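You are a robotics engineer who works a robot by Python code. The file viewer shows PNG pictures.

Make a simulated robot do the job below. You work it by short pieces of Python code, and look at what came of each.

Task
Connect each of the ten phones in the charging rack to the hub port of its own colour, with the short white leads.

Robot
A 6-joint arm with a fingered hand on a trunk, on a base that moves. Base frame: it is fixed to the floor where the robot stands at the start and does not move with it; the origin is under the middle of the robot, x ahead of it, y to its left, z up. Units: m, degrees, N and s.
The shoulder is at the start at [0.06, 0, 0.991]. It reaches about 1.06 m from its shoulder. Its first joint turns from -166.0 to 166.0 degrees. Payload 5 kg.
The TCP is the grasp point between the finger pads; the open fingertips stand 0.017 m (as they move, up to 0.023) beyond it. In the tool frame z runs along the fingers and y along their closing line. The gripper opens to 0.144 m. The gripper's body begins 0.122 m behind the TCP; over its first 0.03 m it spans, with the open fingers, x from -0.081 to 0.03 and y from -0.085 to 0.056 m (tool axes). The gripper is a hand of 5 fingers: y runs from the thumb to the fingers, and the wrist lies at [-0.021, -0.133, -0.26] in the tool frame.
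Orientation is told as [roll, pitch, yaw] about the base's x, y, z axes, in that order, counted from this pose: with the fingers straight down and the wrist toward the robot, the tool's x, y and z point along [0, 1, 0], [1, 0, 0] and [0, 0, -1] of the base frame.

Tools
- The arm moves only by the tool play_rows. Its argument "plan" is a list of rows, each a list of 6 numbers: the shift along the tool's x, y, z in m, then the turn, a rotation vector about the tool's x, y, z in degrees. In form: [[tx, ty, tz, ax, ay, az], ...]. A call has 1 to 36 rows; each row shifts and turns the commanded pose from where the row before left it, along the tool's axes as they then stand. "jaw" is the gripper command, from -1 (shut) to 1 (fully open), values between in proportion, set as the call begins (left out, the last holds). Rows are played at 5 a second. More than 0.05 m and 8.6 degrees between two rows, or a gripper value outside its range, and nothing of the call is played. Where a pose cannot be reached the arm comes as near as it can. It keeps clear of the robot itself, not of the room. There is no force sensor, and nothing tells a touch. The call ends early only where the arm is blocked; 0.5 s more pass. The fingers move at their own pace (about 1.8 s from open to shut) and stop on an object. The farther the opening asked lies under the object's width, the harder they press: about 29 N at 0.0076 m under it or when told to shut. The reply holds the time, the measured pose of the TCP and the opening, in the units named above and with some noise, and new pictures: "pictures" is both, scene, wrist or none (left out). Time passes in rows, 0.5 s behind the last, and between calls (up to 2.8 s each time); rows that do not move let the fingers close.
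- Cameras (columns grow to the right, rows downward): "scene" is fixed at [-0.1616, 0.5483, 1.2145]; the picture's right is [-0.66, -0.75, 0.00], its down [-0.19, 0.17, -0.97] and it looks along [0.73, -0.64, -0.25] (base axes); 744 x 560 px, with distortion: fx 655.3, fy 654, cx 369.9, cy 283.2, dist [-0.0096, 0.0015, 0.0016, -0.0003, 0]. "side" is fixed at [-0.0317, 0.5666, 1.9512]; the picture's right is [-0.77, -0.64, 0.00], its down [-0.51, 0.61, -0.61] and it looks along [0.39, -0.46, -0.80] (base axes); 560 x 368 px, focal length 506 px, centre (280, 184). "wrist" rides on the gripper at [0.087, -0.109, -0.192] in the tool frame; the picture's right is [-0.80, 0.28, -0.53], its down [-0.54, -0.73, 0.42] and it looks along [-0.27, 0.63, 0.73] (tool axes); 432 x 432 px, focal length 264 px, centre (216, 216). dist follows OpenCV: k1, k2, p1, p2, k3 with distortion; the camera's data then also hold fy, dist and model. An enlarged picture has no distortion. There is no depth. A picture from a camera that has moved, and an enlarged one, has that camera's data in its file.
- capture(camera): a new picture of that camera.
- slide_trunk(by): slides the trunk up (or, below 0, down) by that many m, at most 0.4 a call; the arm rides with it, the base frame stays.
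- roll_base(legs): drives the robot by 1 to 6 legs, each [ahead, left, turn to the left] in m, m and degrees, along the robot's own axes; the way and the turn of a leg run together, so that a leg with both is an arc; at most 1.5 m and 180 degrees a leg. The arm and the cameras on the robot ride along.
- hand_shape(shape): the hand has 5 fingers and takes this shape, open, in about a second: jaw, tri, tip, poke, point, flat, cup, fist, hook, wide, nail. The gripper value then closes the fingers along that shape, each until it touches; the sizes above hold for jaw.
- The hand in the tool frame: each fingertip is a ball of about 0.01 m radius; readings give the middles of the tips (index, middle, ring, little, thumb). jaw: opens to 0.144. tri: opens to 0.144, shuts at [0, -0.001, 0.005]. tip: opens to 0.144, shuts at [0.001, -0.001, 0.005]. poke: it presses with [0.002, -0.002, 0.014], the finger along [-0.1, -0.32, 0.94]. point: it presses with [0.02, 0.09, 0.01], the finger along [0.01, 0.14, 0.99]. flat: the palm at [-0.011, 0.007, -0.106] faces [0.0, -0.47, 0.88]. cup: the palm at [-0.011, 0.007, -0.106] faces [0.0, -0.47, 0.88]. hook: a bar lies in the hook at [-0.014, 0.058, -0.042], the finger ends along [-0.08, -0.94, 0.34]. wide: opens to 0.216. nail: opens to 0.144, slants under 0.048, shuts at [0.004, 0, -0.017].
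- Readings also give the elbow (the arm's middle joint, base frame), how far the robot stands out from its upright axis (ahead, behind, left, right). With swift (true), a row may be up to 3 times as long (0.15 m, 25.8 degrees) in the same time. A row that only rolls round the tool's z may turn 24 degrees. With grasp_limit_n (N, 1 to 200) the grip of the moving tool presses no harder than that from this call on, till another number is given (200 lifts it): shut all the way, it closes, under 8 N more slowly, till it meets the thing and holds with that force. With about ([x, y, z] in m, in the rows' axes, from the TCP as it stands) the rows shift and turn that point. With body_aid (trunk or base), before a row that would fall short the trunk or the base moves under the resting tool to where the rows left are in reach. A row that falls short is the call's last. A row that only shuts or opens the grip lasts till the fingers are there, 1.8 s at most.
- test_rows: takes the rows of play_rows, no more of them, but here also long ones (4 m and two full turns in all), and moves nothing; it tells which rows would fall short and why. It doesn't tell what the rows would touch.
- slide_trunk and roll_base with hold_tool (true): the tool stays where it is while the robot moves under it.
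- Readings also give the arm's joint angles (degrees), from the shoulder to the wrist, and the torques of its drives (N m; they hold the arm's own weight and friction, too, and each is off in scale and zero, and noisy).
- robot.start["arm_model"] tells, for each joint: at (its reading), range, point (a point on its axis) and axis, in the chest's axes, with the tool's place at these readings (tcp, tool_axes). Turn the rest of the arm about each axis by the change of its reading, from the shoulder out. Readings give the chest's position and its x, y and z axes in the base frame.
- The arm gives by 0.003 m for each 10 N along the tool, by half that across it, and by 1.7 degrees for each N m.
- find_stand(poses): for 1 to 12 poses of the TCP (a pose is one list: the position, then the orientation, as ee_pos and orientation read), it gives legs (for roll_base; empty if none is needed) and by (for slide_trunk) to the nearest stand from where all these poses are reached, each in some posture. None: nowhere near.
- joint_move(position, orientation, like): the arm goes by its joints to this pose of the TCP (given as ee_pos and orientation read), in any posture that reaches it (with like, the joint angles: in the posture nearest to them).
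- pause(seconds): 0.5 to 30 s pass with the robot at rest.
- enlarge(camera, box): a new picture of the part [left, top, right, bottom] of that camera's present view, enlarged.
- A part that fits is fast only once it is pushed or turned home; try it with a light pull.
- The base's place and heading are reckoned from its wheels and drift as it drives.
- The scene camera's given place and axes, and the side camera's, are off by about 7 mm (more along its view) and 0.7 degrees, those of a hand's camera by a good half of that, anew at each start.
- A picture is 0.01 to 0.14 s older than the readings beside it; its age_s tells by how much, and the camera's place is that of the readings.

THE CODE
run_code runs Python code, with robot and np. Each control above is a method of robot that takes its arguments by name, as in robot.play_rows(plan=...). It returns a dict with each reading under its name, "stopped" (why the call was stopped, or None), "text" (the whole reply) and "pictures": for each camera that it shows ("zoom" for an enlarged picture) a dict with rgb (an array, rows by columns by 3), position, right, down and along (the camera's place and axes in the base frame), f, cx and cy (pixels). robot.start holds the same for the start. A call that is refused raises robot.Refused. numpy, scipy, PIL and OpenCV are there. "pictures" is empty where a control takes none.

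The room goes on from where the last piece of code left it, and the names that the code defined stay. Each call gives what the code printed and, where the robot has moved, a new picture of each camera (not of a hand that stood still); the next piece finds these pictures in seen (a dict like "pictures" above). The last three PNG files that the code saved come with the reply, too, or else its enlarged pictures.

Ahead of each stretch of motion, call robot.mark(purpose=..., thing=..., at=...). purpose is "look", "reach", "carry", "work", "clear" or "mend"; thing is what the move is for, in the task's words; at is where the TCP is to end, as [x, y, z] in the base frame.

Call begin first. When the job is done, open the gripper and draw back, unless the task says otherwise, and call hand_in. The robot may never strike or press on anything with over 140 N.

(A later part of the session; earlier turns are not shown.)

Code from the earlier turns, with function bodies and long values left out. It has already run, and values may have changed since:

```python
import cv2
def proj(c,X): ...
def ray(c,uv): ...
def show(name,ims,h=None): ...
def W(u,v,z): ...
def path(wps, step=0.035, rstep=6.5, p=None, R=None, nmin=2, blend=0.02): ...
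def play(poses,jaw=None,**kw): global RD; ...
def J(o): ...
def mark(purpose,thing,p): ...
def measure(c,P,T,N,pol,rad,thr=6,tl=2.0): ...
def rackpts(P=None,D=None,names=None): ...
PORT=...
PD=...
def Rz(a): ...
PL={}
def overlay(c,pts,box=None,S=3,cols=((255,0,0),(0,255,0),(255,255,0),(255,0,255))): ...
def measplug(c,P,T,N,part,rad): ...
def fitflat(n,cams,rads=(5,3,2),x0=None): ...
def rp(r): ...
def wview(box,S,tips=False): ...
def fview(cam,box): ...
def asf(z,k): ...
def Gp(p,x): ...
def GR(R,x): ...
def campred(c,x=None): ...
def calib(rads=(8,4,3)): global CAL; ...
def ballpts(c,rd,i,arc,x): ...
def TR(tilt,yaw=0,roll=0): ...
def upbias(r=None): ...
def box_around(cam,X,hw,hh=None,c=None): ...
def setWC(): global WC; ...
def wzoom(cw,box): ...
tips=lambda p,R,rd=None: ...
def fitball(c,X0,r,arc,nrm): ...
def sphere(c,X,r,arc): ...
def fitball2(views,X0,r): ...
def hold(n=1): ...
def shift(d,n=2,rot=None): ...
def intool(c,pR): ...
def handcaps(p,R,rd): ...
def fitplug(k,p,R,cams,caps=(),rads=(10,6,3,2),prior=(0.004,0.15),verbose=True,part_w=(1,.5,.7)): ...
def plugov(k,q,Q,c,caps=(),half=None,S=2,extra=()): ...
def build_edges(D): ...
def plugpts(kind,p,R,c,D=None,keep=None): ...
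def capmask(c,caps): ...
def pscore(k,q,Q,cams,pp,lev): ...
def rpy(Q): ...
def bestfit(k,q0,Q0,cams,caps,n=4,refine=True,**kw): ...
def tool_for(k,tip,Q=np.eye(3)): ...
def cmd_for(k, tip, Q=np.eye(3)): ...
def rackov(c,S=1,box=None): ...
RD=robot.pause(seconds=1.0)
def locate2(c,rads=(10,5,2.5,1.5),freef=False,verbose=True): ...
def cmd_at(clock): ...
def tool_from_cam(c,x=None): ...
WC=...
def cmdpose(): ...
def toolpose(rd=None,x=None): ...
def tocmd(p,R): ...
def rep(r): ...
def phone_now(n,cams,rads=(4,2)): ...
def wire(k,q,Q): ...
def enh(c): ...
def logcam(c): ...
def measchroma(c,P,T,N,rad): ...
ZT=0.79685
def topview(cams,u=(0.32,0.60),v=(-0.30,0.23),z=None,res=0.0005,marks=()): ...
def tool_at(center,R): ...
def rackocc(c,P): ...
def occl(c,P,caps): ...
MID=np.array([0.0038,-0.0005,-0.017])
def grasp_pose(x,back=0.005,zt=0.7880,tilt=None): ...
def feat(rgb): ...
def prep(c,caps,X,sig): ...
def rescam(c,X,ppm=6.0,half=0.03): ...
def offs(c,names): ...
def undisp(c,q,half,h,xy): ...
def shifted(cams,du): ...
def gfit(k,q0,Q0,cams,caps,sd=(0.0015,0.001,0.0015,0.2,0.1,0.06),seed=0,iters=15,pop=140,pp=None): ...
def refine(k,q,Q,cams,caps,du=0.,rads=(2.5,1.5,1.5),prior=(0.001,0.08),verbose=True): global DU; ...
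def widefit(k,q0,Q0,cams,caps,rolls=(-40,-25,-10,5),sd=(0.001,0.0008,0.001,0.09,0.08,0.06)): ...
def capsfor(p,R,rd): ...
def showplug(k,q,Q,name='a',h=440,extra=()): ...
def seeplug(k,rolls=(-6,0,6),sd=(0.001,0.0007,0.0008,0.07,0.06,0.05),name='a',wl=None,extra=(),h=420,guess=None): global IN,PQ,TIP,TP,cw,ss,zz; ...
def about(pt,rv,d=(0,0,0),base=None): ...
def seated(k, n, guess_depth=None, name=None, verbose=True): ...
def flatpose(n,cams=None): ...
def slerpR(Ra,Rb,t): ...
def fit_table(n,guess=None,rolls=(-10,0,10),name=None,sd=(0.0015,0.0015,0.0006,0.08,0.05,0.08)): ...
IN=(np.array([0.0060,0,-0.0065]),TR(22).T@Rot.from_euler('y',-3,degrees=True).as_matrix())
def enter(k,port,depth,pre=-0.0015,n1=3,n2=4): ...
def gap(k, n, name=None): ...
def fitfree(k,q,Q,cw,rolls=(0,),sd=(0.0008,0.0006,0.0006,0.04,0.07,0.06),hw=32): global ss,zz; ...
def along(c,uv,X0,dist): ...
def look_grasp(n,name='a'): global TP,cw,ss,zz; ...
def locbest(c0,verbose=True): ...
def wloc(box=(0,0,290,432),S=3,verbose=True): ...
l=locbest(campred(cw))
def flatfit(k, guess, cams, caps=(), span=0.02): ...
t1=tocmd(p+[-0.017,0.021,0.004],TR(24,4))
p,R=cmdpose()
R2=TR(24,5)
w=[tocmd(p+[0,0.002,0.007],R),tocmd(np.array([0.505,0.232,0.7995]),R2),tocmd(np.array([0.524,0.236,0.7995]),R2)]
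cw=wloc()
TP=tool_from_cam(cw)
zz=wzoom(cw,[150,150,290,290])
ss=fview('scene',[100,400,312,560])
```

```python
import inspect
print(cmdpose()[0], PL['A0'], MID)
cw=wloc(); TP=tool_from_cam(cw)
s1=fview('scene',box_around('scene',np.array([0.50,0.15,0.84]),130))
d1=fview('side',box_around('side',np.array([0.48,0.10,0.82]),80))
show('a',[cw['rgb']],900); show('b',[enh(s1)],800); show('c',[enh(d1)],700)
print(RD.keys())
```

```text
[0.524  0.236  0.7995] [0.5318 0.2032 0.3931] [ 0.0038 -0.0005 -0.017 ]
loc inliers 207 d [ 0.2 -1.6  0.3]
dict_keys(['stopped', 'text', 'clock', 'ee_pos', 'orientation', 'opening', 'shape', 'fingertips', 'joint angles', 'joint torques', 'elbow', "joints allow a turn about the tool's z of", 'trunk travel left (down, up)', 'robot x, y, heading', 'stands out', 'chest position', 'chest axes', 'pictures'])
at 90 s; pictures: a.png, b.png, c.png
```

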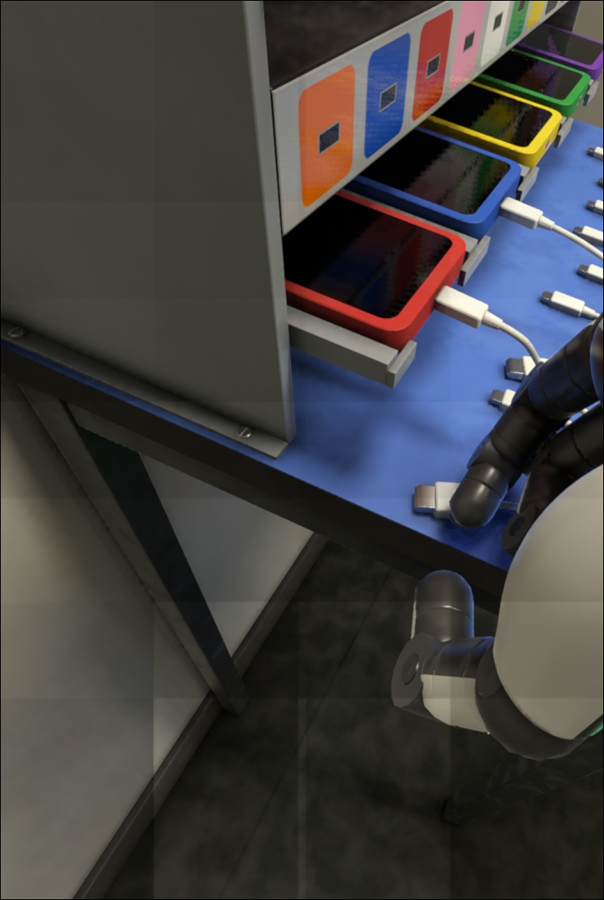

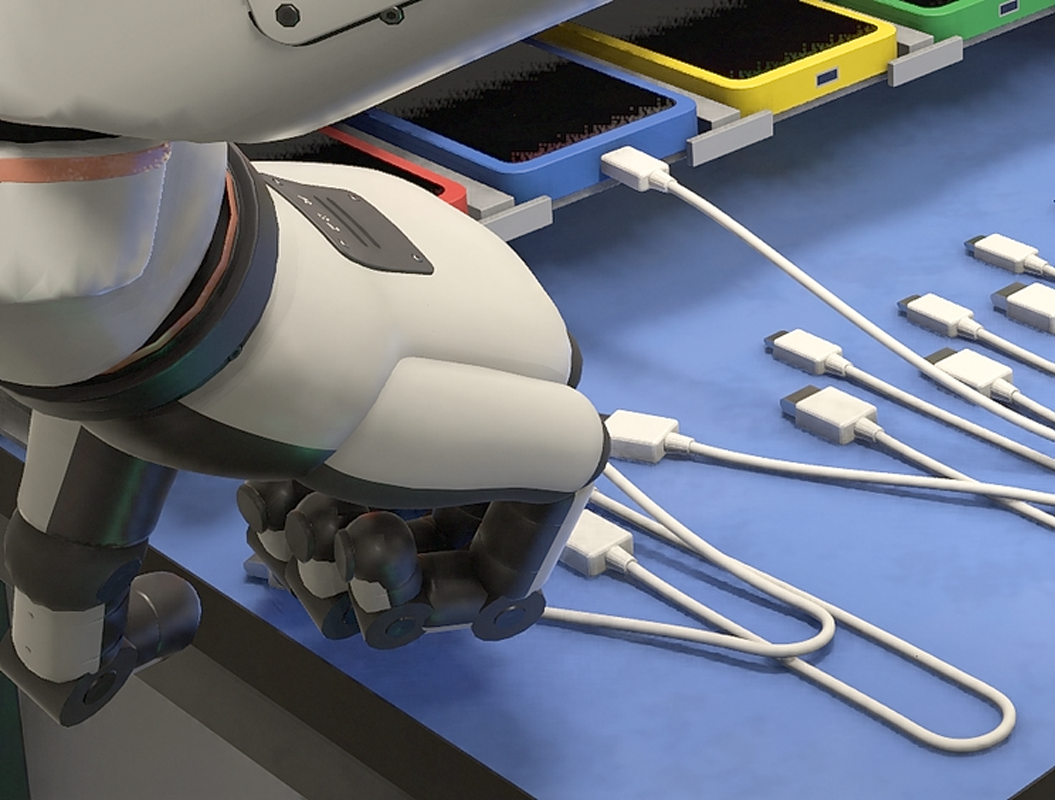

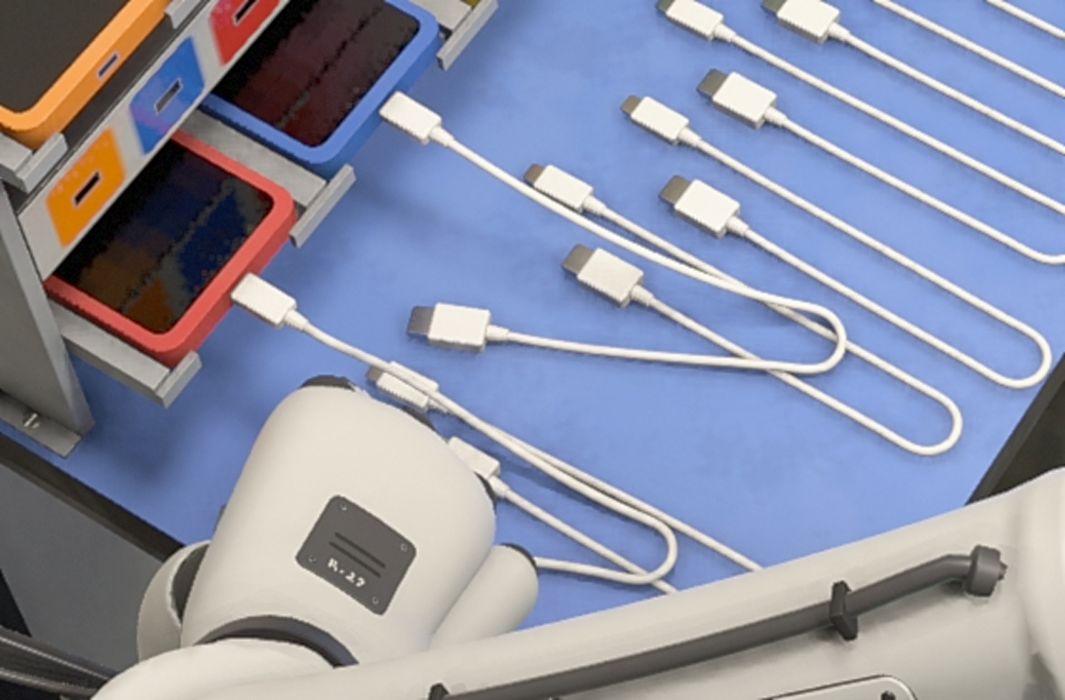

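```python
p,R=TP; print(p, rpy(R@TR(24).T))
for n,f in zip('imrlt',RD['fingertips']): print(n,np.round((p+R@np.array(f))*1000,1))
q=np.r_[PL['A0'][:2],ZT+0.004]
zz=wzoom(cw,box_around('wrist',q+[-0.01,-0.02,0.02],70))
x=flatfit('A',PL['A0'],[wzoom(cw,box_around('wrist',q,32))],capsfor(p,R,RD),span=0.004)
show('a',[overlay(zz,[plugpts('A',np.r_[x[:2],ZT+.004],Rz(x[2]),zz)[0][::2]],[0,0,432,432],2)],864)
w2=wview((150,100,432,380),3); show('b',[w2['rgb']],800)
```

```text
[0.5242 0.2364 0.7998] [-0.1  0.2  4.9]
i [523.2 212.2 815.2]
m [486.8 238.4 856.4]
r [459.8 240.7 857.8]
l [440.4 241.  859.4]
t [517.7 260.5 817.7]
flat [531.9 203.5] 23.9 5.0
at 90 s; pictures: a.png, b.png
```

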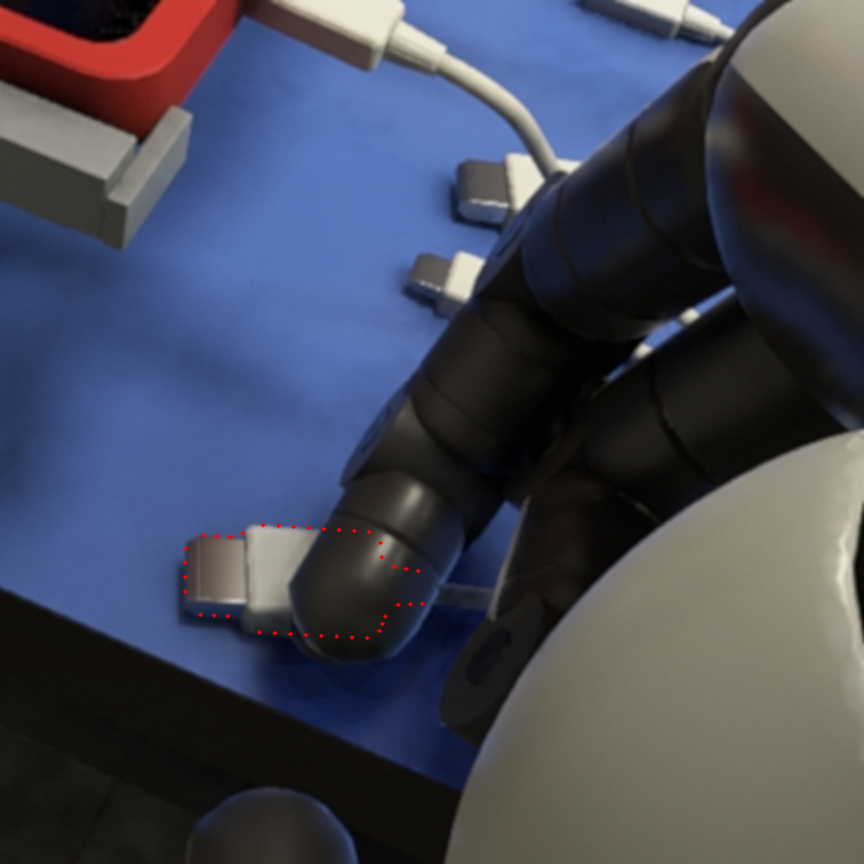

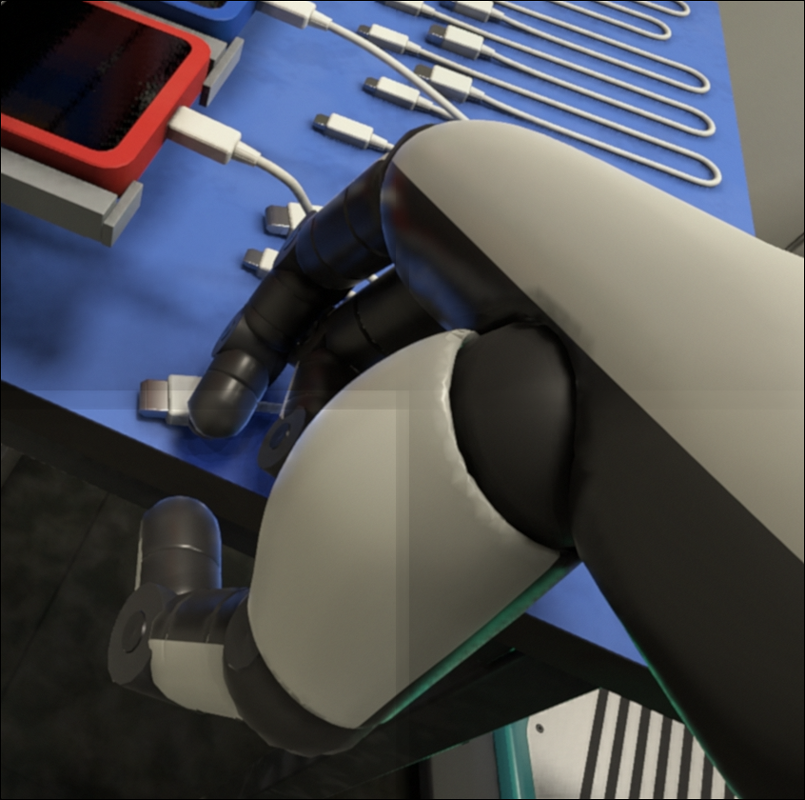

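```python
PL['A0']=x
c=np.r_[x[:2],0]-0.006*Rz(x[2])[:,0]
g,Rg=grasp_pose([c[0],c[1],np.radians(10)],back=0,tilt=24); print(g)
pc,Rc=tocmd(np.r_[g[:2],0.8003],Rg)
mark('reach','wide plug of the red phone\'s lead',tocmd(g,Rg)[0])
r=play(path([(pc,Rc)],step=0.01,nmin=4),pictures='none')
cw=wloc(); TP=tool_from_cam(cw); p,R=TP
s1=fview('scene',box_around('scene',np.array([0.50,0.15,0.84]),130))
d1=fview('side',box_around('side',np.array([0.48,0.10,0.82]),80))
w2=wview((150,100,432,380),3)
show('a',[w2['rgb']],800); show('b',[enh(s1)],800); show('c',[enh(d1)],700)
```

```text
[0.5299 0.2011 0.7881]
t 90.8 stop None cmd [529.9 201.1 800.3] open 0.024 tips [  3.4  24.  -15.3   3.2 -24.6 -18.2] tq [1.15, -26.99, -0.14, -17.1, -2.67, -0.21, -0.03] chz 0.8709
loc inliers 202 d [-0.1  0.  -0.3]
at 91 s; pictures: scene, wrist, side, a.png, b.png, c.png
```

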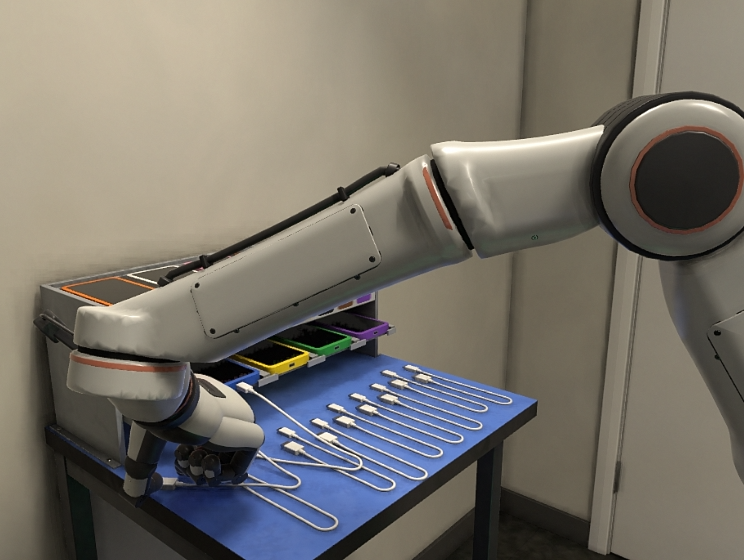

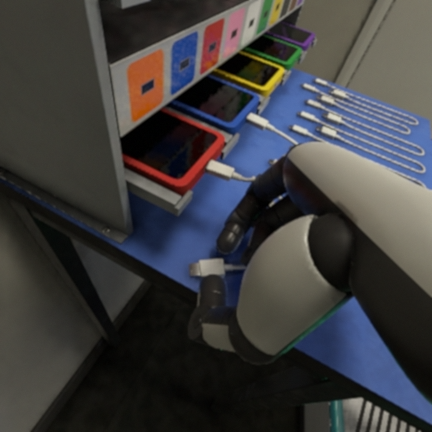

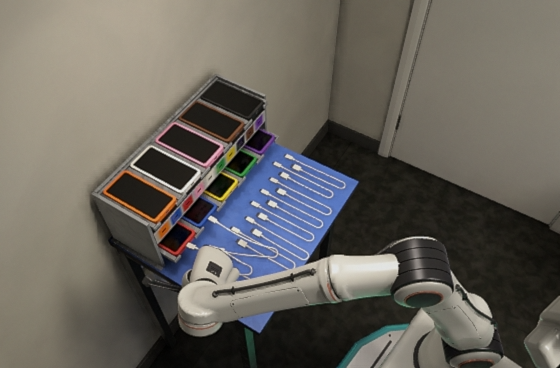

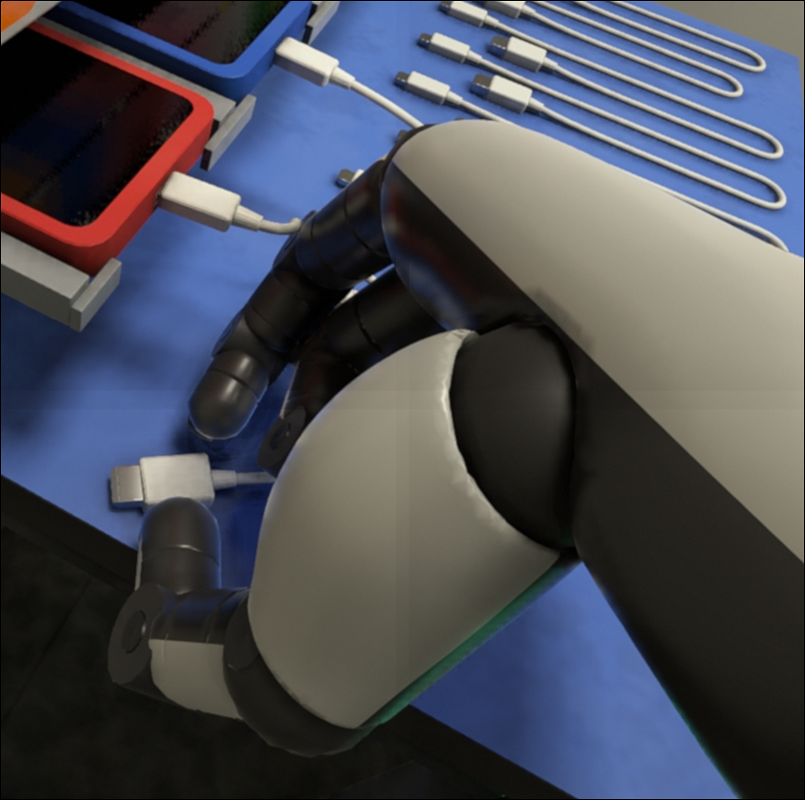

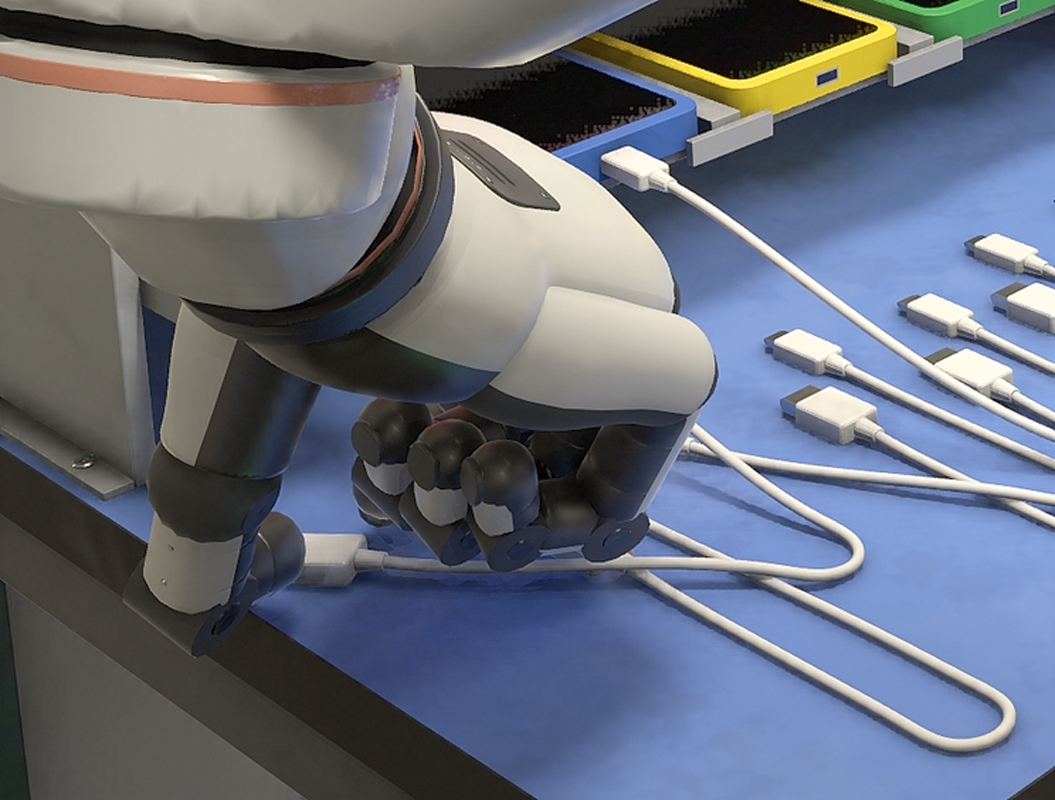

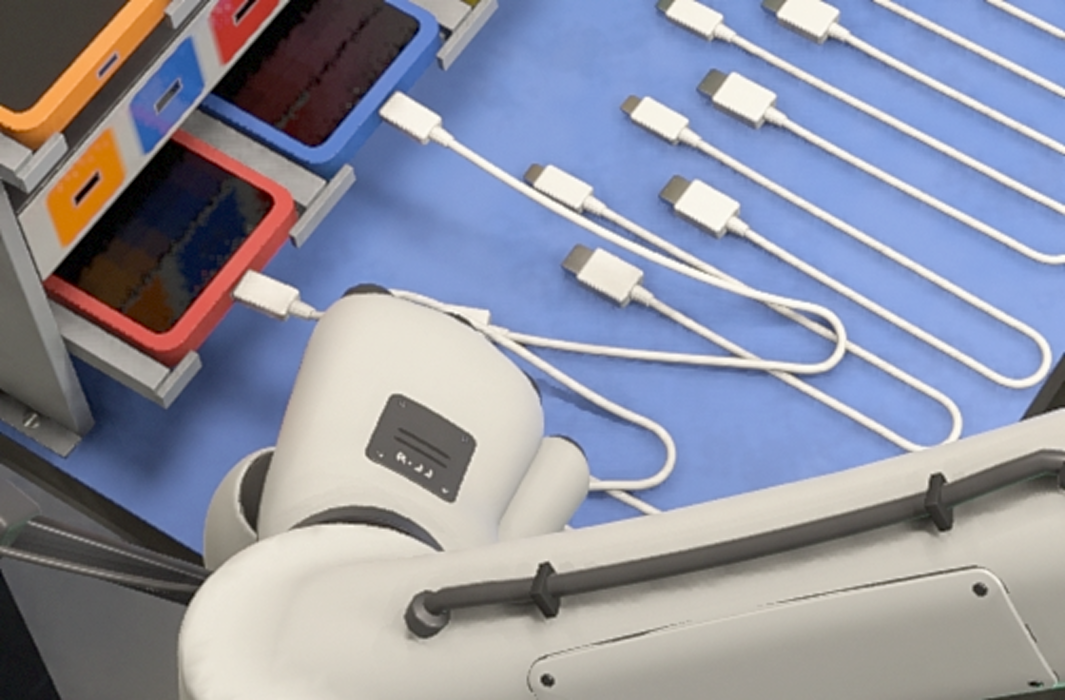

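```python
q=np.r_[PL['A0'][:2],ZT+0.004]
z1=wzoom(cw,box_around('wrist',q,32)); s2=fview('scene',box_around('scene',q,34))
x=flatfit('A',PL['A0'],[z1,s2],capsfor(p,R,RD),span=0.016)
print('phone',phone_now('Pred',[cw])*[1000,1000,57.3], PORT['Pred'])
qq=PORT['Pred']-[0.011,0,0]
q2,Q2=fitfree('C',qq,np.eye(3),cw,sd=(0.0008,0.0012,0.0006,0.04,0.07,0.12))
print('front',(q2+Q2[:,0]*PD['C']['l']-PORT['Pred'])*1000)
show('a',[overlay(z1,[plugpts('A',np.r_[x[:2],ZT+.004],Rz(x[2]),z1)[0][::2]],[0,0,432,432],1),overlay(zz,[plugpts('C',q2,Q2,zz)[0][::2]],[0,0,432,432],1)],700)
```

```text
flat [533.6 200.2] 35.3 55.8
phone [ 0.0087 -0.6834  0.0713] [0.573  0.1526 0.8658]
   [561.65 148.5  864.3 ] [-3.   5.   0.6] -0.8 -0.54
  ref [562.56 147.9  863.7 ] [-0.8  5.3  0.7] du 0.21 n [52, 24] med 0.23 sd [0.42 0.25 0.23 0.4  0.22 0.26]
front [ 0.4874 -4.5741 -3.1445]
at 91 s; pictures: a.png
```

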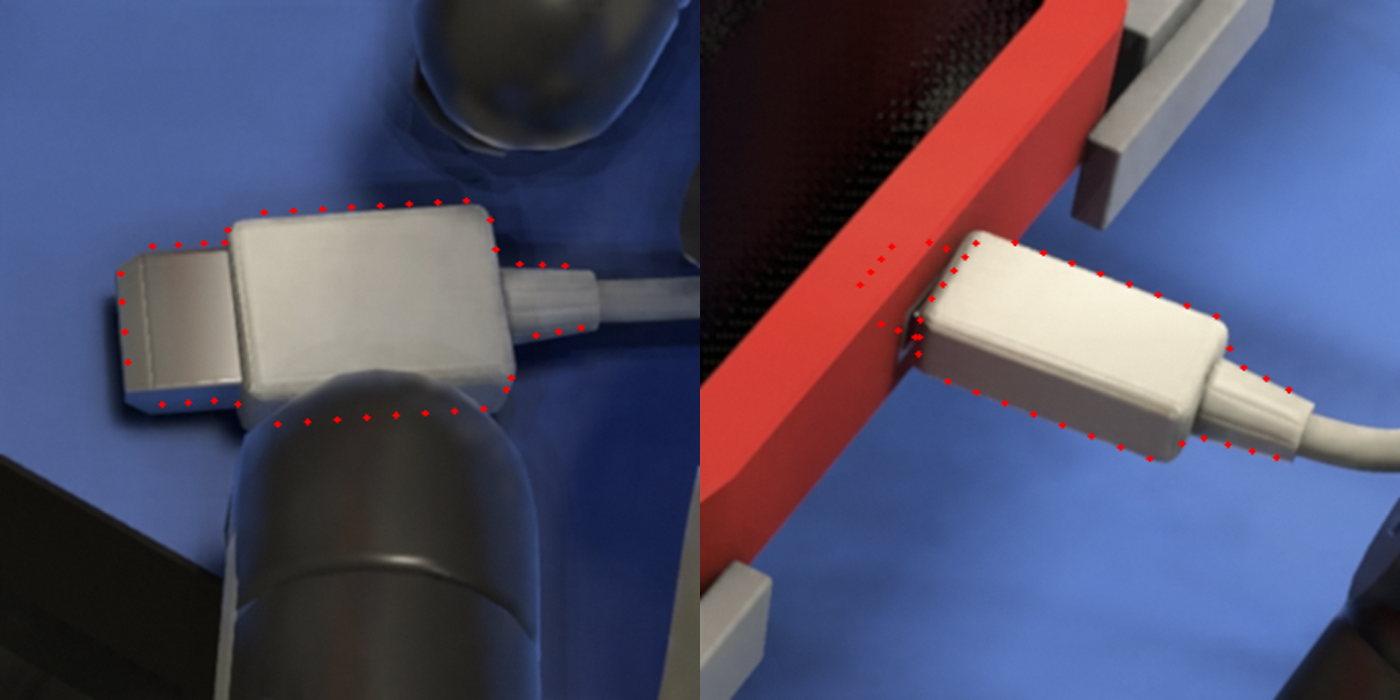

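```python
import types
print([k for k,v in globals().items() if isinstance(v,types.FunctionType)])
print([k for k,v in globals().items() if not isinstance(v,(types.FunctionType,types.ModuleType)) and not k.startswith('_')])
print(np.round(IN[0]*1000,2),rpy(TR(22)@IN[1]))
```

```text
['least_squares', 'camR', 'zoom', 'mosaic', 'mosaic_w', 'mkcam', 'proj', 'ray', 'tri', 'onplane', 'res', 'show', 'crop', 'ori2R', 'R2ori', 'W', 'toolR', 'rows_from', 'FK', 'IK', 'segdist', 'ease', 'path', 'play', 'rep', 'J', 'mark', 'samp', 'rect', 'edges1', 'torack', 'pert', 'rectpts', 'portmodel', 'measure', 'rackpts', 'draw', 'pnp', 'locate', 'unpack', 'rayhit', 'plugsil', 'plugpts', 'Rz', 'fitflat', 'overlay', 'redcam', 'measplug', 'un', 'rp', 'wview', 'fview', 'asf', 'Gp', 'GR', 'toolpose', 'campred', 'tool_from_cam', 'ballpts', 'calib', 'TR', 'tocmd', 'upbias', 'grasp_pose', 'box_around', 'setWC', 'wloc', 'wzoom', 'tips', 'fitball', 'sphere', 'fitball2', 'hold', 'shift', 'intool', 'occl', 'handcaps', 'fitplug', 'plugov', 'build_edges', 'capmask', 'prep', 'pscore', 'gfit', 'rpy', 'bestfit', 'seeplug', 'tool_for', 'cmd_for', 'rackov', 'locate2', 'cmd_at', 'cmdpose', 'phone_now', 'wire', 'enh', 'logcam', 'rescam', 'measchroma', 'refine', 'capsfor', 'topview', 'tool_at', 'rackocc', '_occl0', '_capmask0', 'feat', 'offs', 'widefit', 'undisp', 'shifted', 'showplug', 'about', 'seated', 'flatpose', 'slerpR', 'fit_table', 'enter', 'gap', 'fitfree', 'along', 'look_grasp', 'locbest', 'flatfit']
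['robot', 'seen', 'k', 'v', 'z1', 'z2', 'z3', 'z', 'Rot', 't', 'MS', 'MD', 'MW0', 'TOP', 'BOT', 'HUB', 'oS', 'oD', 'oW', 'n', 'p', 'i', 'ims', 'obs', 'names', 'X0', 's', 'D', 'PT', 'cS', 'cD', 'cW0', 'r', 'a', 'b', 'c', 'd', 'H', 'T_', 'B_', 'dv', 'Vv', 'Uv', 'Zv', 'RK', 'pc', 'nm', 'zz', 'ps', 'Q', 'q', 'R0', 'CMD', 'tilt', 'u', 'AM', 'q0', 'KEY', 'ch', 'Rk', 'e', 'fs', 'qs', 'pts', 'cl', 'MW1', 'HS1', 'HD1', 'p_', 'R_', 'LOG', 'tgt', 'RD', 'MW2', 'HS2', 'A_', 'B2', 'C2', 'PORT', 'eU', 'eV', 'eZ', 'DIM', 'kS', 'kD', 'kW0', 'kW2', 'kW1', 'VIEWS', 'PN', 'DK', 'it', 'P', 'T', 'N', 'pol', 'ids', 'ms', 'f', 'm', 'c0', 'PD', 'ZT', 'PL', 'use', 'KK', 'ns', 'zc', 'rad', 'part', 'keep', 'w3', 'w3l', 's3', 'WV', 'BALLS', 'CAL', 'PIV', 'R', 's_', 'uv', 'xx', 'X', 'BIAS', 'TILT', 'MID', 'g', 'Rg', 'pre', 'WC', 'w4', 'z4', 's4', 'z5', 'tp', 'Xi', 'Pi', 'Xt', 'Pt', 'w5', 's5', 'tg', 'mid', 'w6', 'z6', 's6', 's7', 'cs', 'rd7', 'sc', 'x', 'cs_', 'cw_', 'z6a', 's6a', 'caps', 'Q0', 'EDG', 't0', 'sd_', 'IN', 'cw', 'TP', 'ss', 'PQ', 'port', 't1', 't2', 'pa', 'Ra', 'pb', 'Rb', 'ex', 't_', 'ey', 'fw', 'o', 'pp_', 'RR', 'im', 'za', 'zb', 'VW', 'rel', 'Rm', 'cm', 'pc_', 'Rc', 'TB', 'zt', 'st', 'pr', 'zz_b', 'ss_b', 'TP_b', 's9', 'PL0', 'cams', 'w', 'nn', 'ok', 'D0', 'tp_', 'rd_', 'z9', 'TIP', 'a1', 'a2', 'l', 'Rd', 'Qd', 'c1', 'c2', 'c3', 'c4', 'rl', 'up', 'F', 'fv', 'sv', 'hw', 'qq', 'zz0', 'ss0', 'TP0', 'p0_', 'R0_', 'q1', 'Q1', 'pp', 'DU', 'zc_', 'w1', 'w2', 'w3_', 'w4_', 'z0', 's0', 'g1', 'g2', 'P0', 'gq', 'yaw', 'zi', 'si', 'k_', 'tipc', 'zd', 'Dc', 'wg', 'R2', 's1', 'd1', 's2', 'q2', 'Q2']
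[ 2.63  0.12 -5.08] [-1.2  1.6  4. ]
at 91 s; pictures: none, as the robot has not moved
```

```python
zf=wzoom(cw,[205,140,305,240]); 
tc=dict(p=WC['p'],R=WC['R'],f=zf['f'],cx=zf['cx'],cy=zf['cy'])
im=cv2.resize(enh(zf) if not isinstance(enh(zf),dict) else enh(zf)['rgb'],(864,864),interpolation=cv2.INTER_CUBIC).copy()
im=(255*(im/255.)**0.6).astype(np.uint8)
for x_ in range(0,864,100):
    cv2.putText(im,str(x_),(x_,12),0,.4,(255,255,0),1); cv2.putText(im,str(x_),(0,x_),0,.4,(255,255,0),1)
show('a',[im]); print(np.round(np.array(RD['fingertips'])*1000,1))
```

```text
[[  3.4  24.  -15.3]
 [-11.1  -5.1 -66.8]
 [-35.   -9.7 -78.9]
 [-52.  -11.7 -88.1]
 [  3.2 -24.6 -18.2]]
at 91 s; pictures: a.png
```

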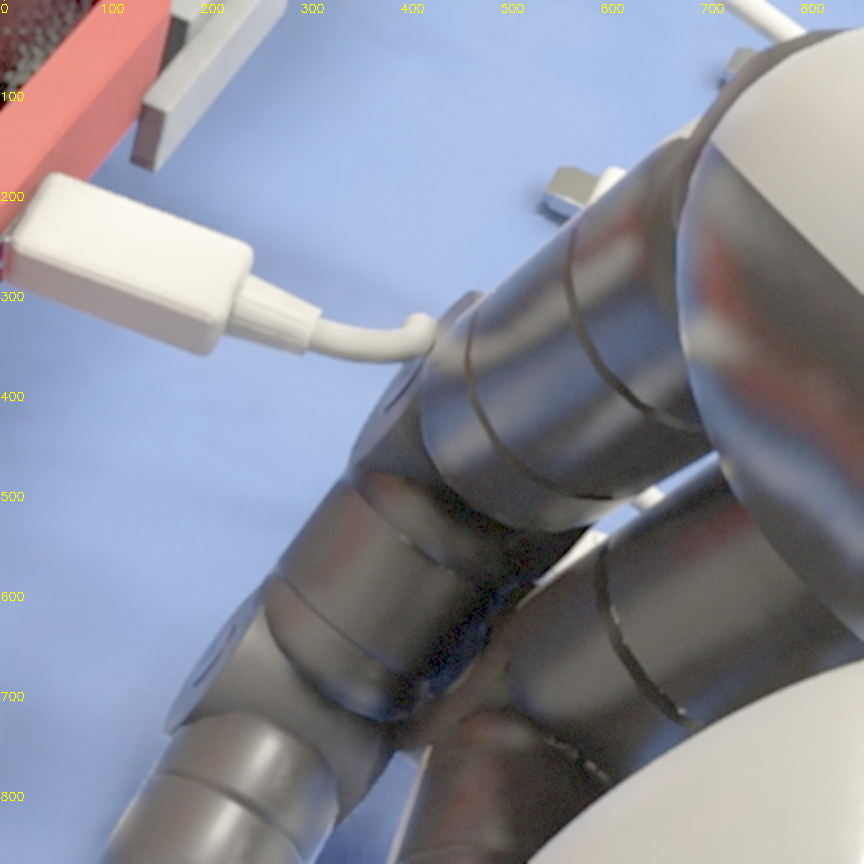

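```python
sc_=zf['rgb'].shape[0]/864
for nm,uv in [('DIP',(212,655)),('PIP',(405,385)),('MCP',(740,95))]:
    d=ray(tc,np.array(uv)*sc_)
    for xf in (0.014,0.016,0.018,0.020,0.022,0.025):
        X=tc['p']+d*(xf-tc['p'][0])/d[0]
        print(nm,np.round(X*1000,1),'rel pinch (tilt24) u,v,z',np.round(TR(24)@(X-MID)*1000,1))
```

```text
DIP [ 14.   44.3 -24.1] rel pinch (tilt24) u,v,z [  6.4 -44.8  10.7]
DIP [ 16.   40.2 -28.7] rel pinch (tilt24) u,v,z [  6.4 -40.7  15.7]
DIP [ 18.   36.  -33.3] rel pinch (tilt24) u,v,z [  6.4 -36.5  20.6]
DIP [ 20.   31.9 -37.9] rel pinch (tilt24) u,v,z [  6.3 -32.4  25.6]
DIP [ 22.   27.8 -42.4] rel pinch (tilt24) u,v,z [  6.3 -28.3  30.6]
DIP [ 25.   21.6 -49.3] rel pinch (tilt24) u,v,z [  6.2 -22.1  38.1]
PIP [ 14.   69.1 -48.6] rel pinch (tilt24) u,v,z [ -3.5 -69.6  33. ]
PIP [ 16.   64.3 -52.5] rel pinch (tilt24) u,v,z [ -3.3 -64.8  37.4]
PIP [ 18.   59.5 -56.4] rel pinch (tilt24) u,v,z [ -3.1 -60.   41.8]
PIP [ 20.   54.7 -60.3] rel pinch (tilt24) u,v,z [ -2.8 -55.2  46.2]
PIP [ 22.   49.9 -64.3] rel pinch (tilt24) u,v,z [ -2.6 -50.4  50.6]
PIP [ 25.   42.7 -70.2] rel pinch (tilt24) u,v,z [ -2.3 -43.2  57.2]
MCP [ 14.   73.  -95.4] rel pinch (tilt24) u,v,z [-22.6 -73.5  75.8]
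MCP [ 16.   68.1 -98.1] rel pinch (tilt24) u,v,z [-21.8 -68.6  79. ]
MCP [  18.    63.2 -100.7] rel pinch (tilt24) u,v,z [-21.1 -63.7  82.3]
MCP [  20.    58.3 -103.4] rel pinch (tilt24) u,v,z [-20.3 -58.8  85.5]
MCP [  22.    53.4 -106.1] rel pinch (tilt24) u,v,z [-19.6 -53.9  88.8]
MCP [  25.    46.  -110.1] rel pinch (tilt24) u,v,z [-18.5 -46.5  93.7]
at 91 s; pictures: none, as the robot has not moved
```

```python
PL['A0']=x
c=np.r_[x[:2],0]-0.0045*Rz(x[2])[:,0]
g,Rg=grasp_pose([c[0],c[1],np.radians(17)],back=0,tilt=24); print(g)
r=play(path([tocmd(g+[0,0,0.006],Rg),tocmd(g,Rg)],step=0.006,nmin=4,blend=0.003),pictures='none')
cw=wloc(); TP=tool_from_cam(cw); p,R=TP
q=np.r_[PL['A0'][:2],ZT+0.004]
z1=wzoom(cw,box_around('wrist',q,40)); s2=fview('scene',box_around('scene',q,40))
x=flatfit('A',PL['A0'],[z1,s2],capsfor(p,R,RD),span=0.008)
print('pinch in plug frame',Rz(x[2]).T@(p+R@MID-np.r_[x[:2],ZT+.004])*1000)
show('a',[overlay(z1,[plugpts('A',np.r_[x[:2],ZT+.004],Rz(x[2]),z1)[0][::2]],[0,0,432,432],1),enh(s2)],600)
show('b',[wzoom(cw,[170,130,300,260])],600)
```

```text
[0.5334 0.1981 0.7881]
t 91.9 stop None cmd [533.4 198.1 788.1] open 0.0251 tips [  3.7  21.9 -15.9   3.8 -22.  -18. ] tq [2.76, -23.58, 0.41, -15.49, -2.3, -0.28, -0.16] chz 0.871
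loc inliers 132 d [-1.7 -0.6  1.7]
flat [532.5 201.2] 35.5 35.8
pinch in plug frame [-4.4582  0.7128  8.6008]
at 92 s; pictures: scene, wrist, side, a.png, b.png
```

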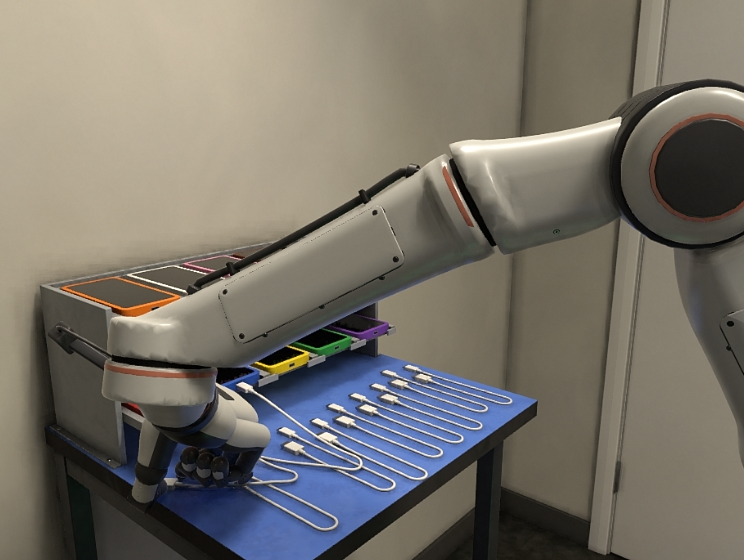

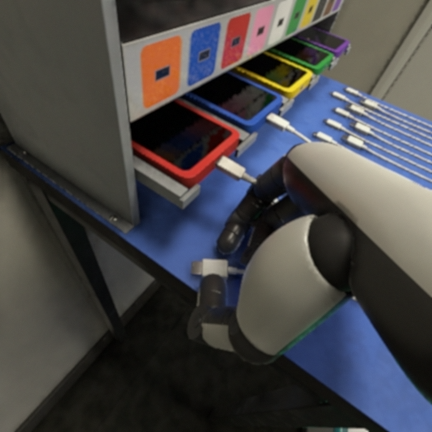

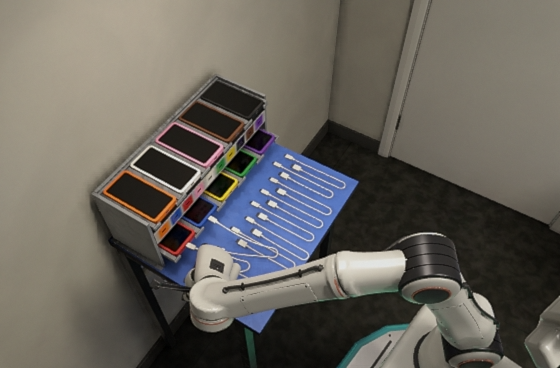

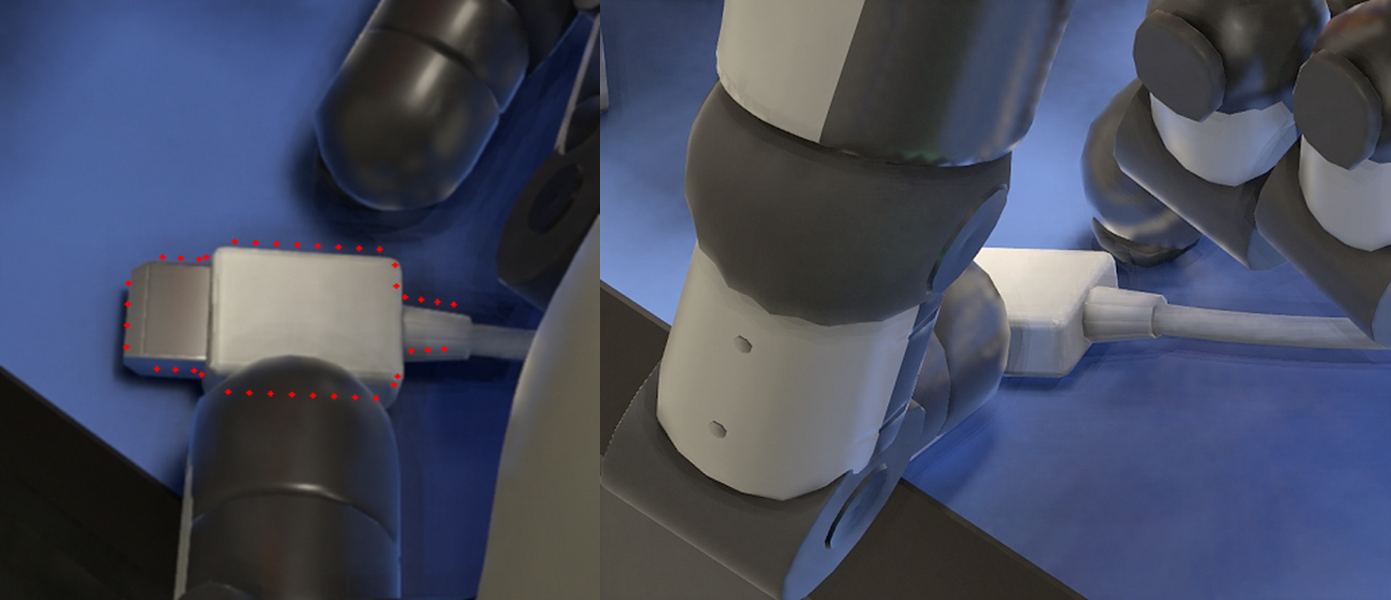

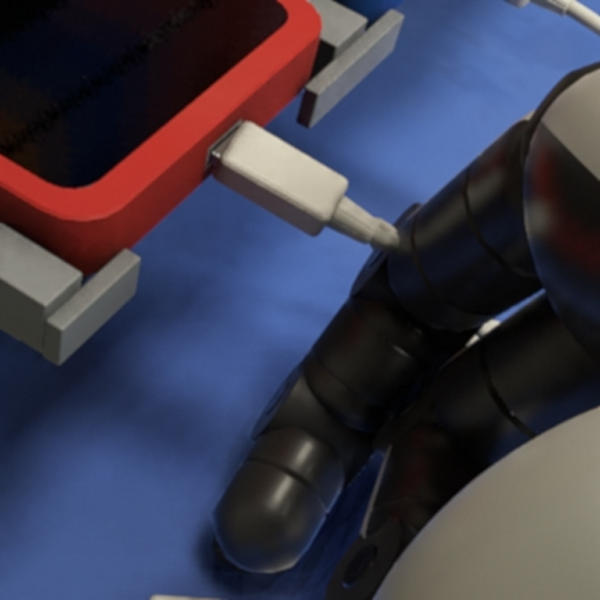

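```python
r=play(hold(4),jaw=-1,grasp_limit_n=12,pictures='none')
cw=wloc(); TP=tool_from_cam(cw); p,R=TP
print((p-cmdpose()[0])*1000)
q=np.r_[x[:2],ZT+0.004]
z1=wzoom(cw,box_around('wrist',q,40)); s2=fview('scene',box_around('scene',q,40))
show('a',[z1,enh(s2)],600)
```

```text
t 93.2 stop None cmd [533.4 198.1 788.1] open 0.011 tips [  4.4  14.6 -16.3   3.9 -19.2 -17.7] tq [1.06, -23.62, 0.08, -16.17, -2.32, -0.42, -0.2] chz 0.8709
loc inliers 135 d [ 0.7 -1.8  0.9]
[ 0.2406 -0.3739  3.1033]
at 93 s; pictures: scene, wrist, side, a.png
```

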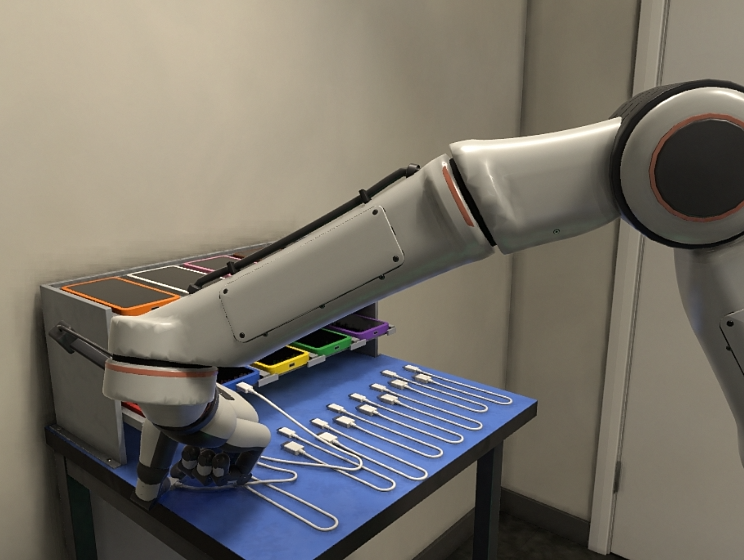

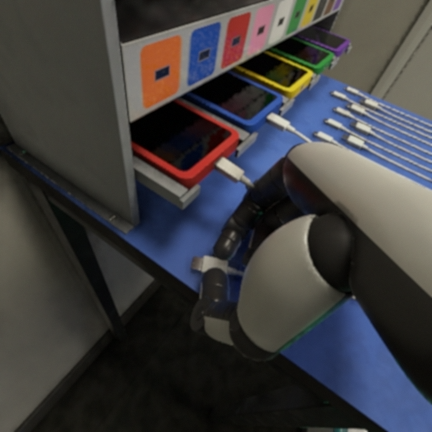

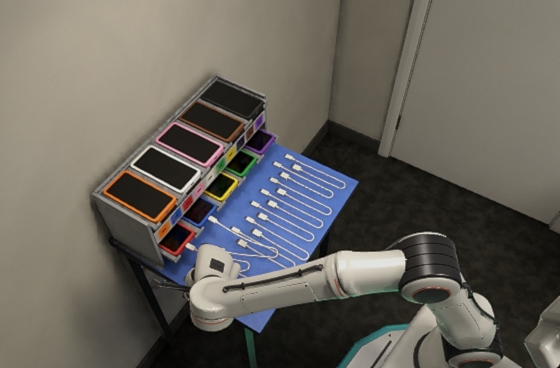

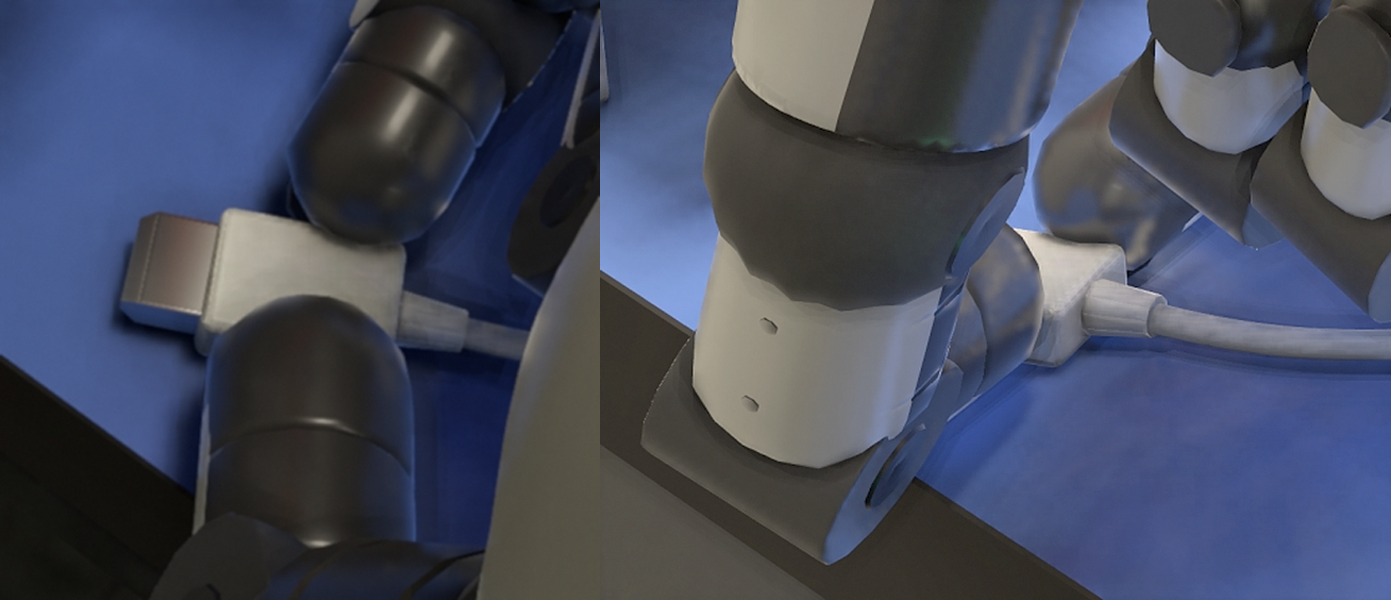

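```python
seeplug('A',rolls=(-30,-20,-10,0),sd=(0.001,0.001,0.001,0.09,0.06,0.09),wl=cw,guess=(np.r_[0.5335,0.199,ZT+0.0055],Rz(np.radians(27))))
print(rpy(TR(24)@IN[1]), TR(24)@(IN[0]-MID)*1000)
```

```text
[534.48 199.1  800.67] [ 0.8  0.2 25.2] 27.6 0.02
   [534.27 199.18 800.86] [ 1.2 -0.3 25.4] 27.1 -0.17
   [533.67 199.75 802.17] [-4.8 -4.1 27.4] 21.9 -0.36
  ref [534.64 198.99 800.55] [ 0.6  0.6 24.8] du -0.08 n [44, 32] med 0.19 sd [0.15 0.08 0.12 0.43 0.28 0.26]
in hand [ 5.06 -0.87 -7.96] [0.9 2.8 8. ] tip [552.56 207.29 800.34] tool-cmd [ 0.24 -0.37  3.1 ]
[0.6 0.8 8. ] [ 4.8253  0.3652 -7.7451]
at 93 s; pictures: a.png
```

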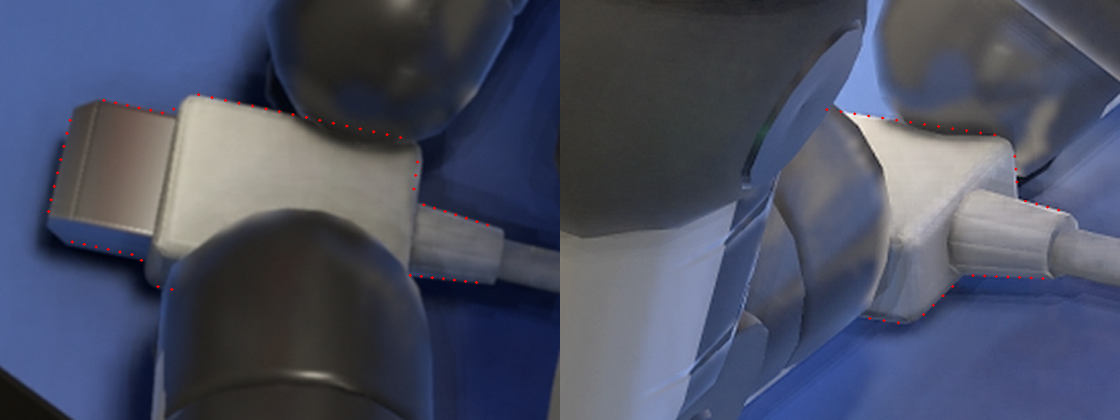

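```python
mark('carry','wide plug of the red phone\'s lead',W(*(PORT['Hred']-[0.012,0,0.01])))
g0,R0_=cmdpose()
r=play(path([tocmd(g0+[0,0,0.008],TR(24,17)),tocmd(g0+[-0.012,0,0.020],TR(24,5))],step=0.007,rstep=4,nmin=4,blend=0.003),pictures='none')
seeplug('A',rolls=(-25,-12,0,8),sd=(0.001,0.001,0.001,0.09,0.06,0.09))
print(rpy(TR(24)@IN[1]), TR(24)@(IN[0]-MID)*1000)
show('b',[wzoom(cw,[150,100,300,250])],600)
```

```text
t 94.7 stop None cmd [521.4 198.1 808.1] open 0.0079 tips [  4.2  13.8 -15.2   2.8 -16.7 -17.9] tq [0.76, -27.11, 0.04, -17.43, -2.61, -0.25, -0.02] chz 0.8709
loc inliers 243 d [-0.9 -1.4  0.2]
   [522.42 198.06 815.23] [-3.5  4.1  6.9] 27.2 0.43
   [522.25 198.03 815.15] [-2.6  4.6  6.7] 26.9 0.3
   [522.42 198.23 815.45] [-0.5  1.5  8.6] 26.2 0.42
  ref [523.11 197.73 814.83] [-0.8  2.8  7.7] du 1.08 n [55, 33] med 0.19 sd [0.12 0.06 0.08 0.36 0.3  0.22]
in hand [ 3.52 -0.1  -4.39] [-0.8  4.6  2.8] tip [542.66 200.39 813.88] tool-cmd [ 0.32 -0.63  1.28]
[-0.9  2.6  2.7] [  4.8714  -0.3996 -11.631 ]
at 95 s; pictures: scene, wrist, side, a.png, b.png
```

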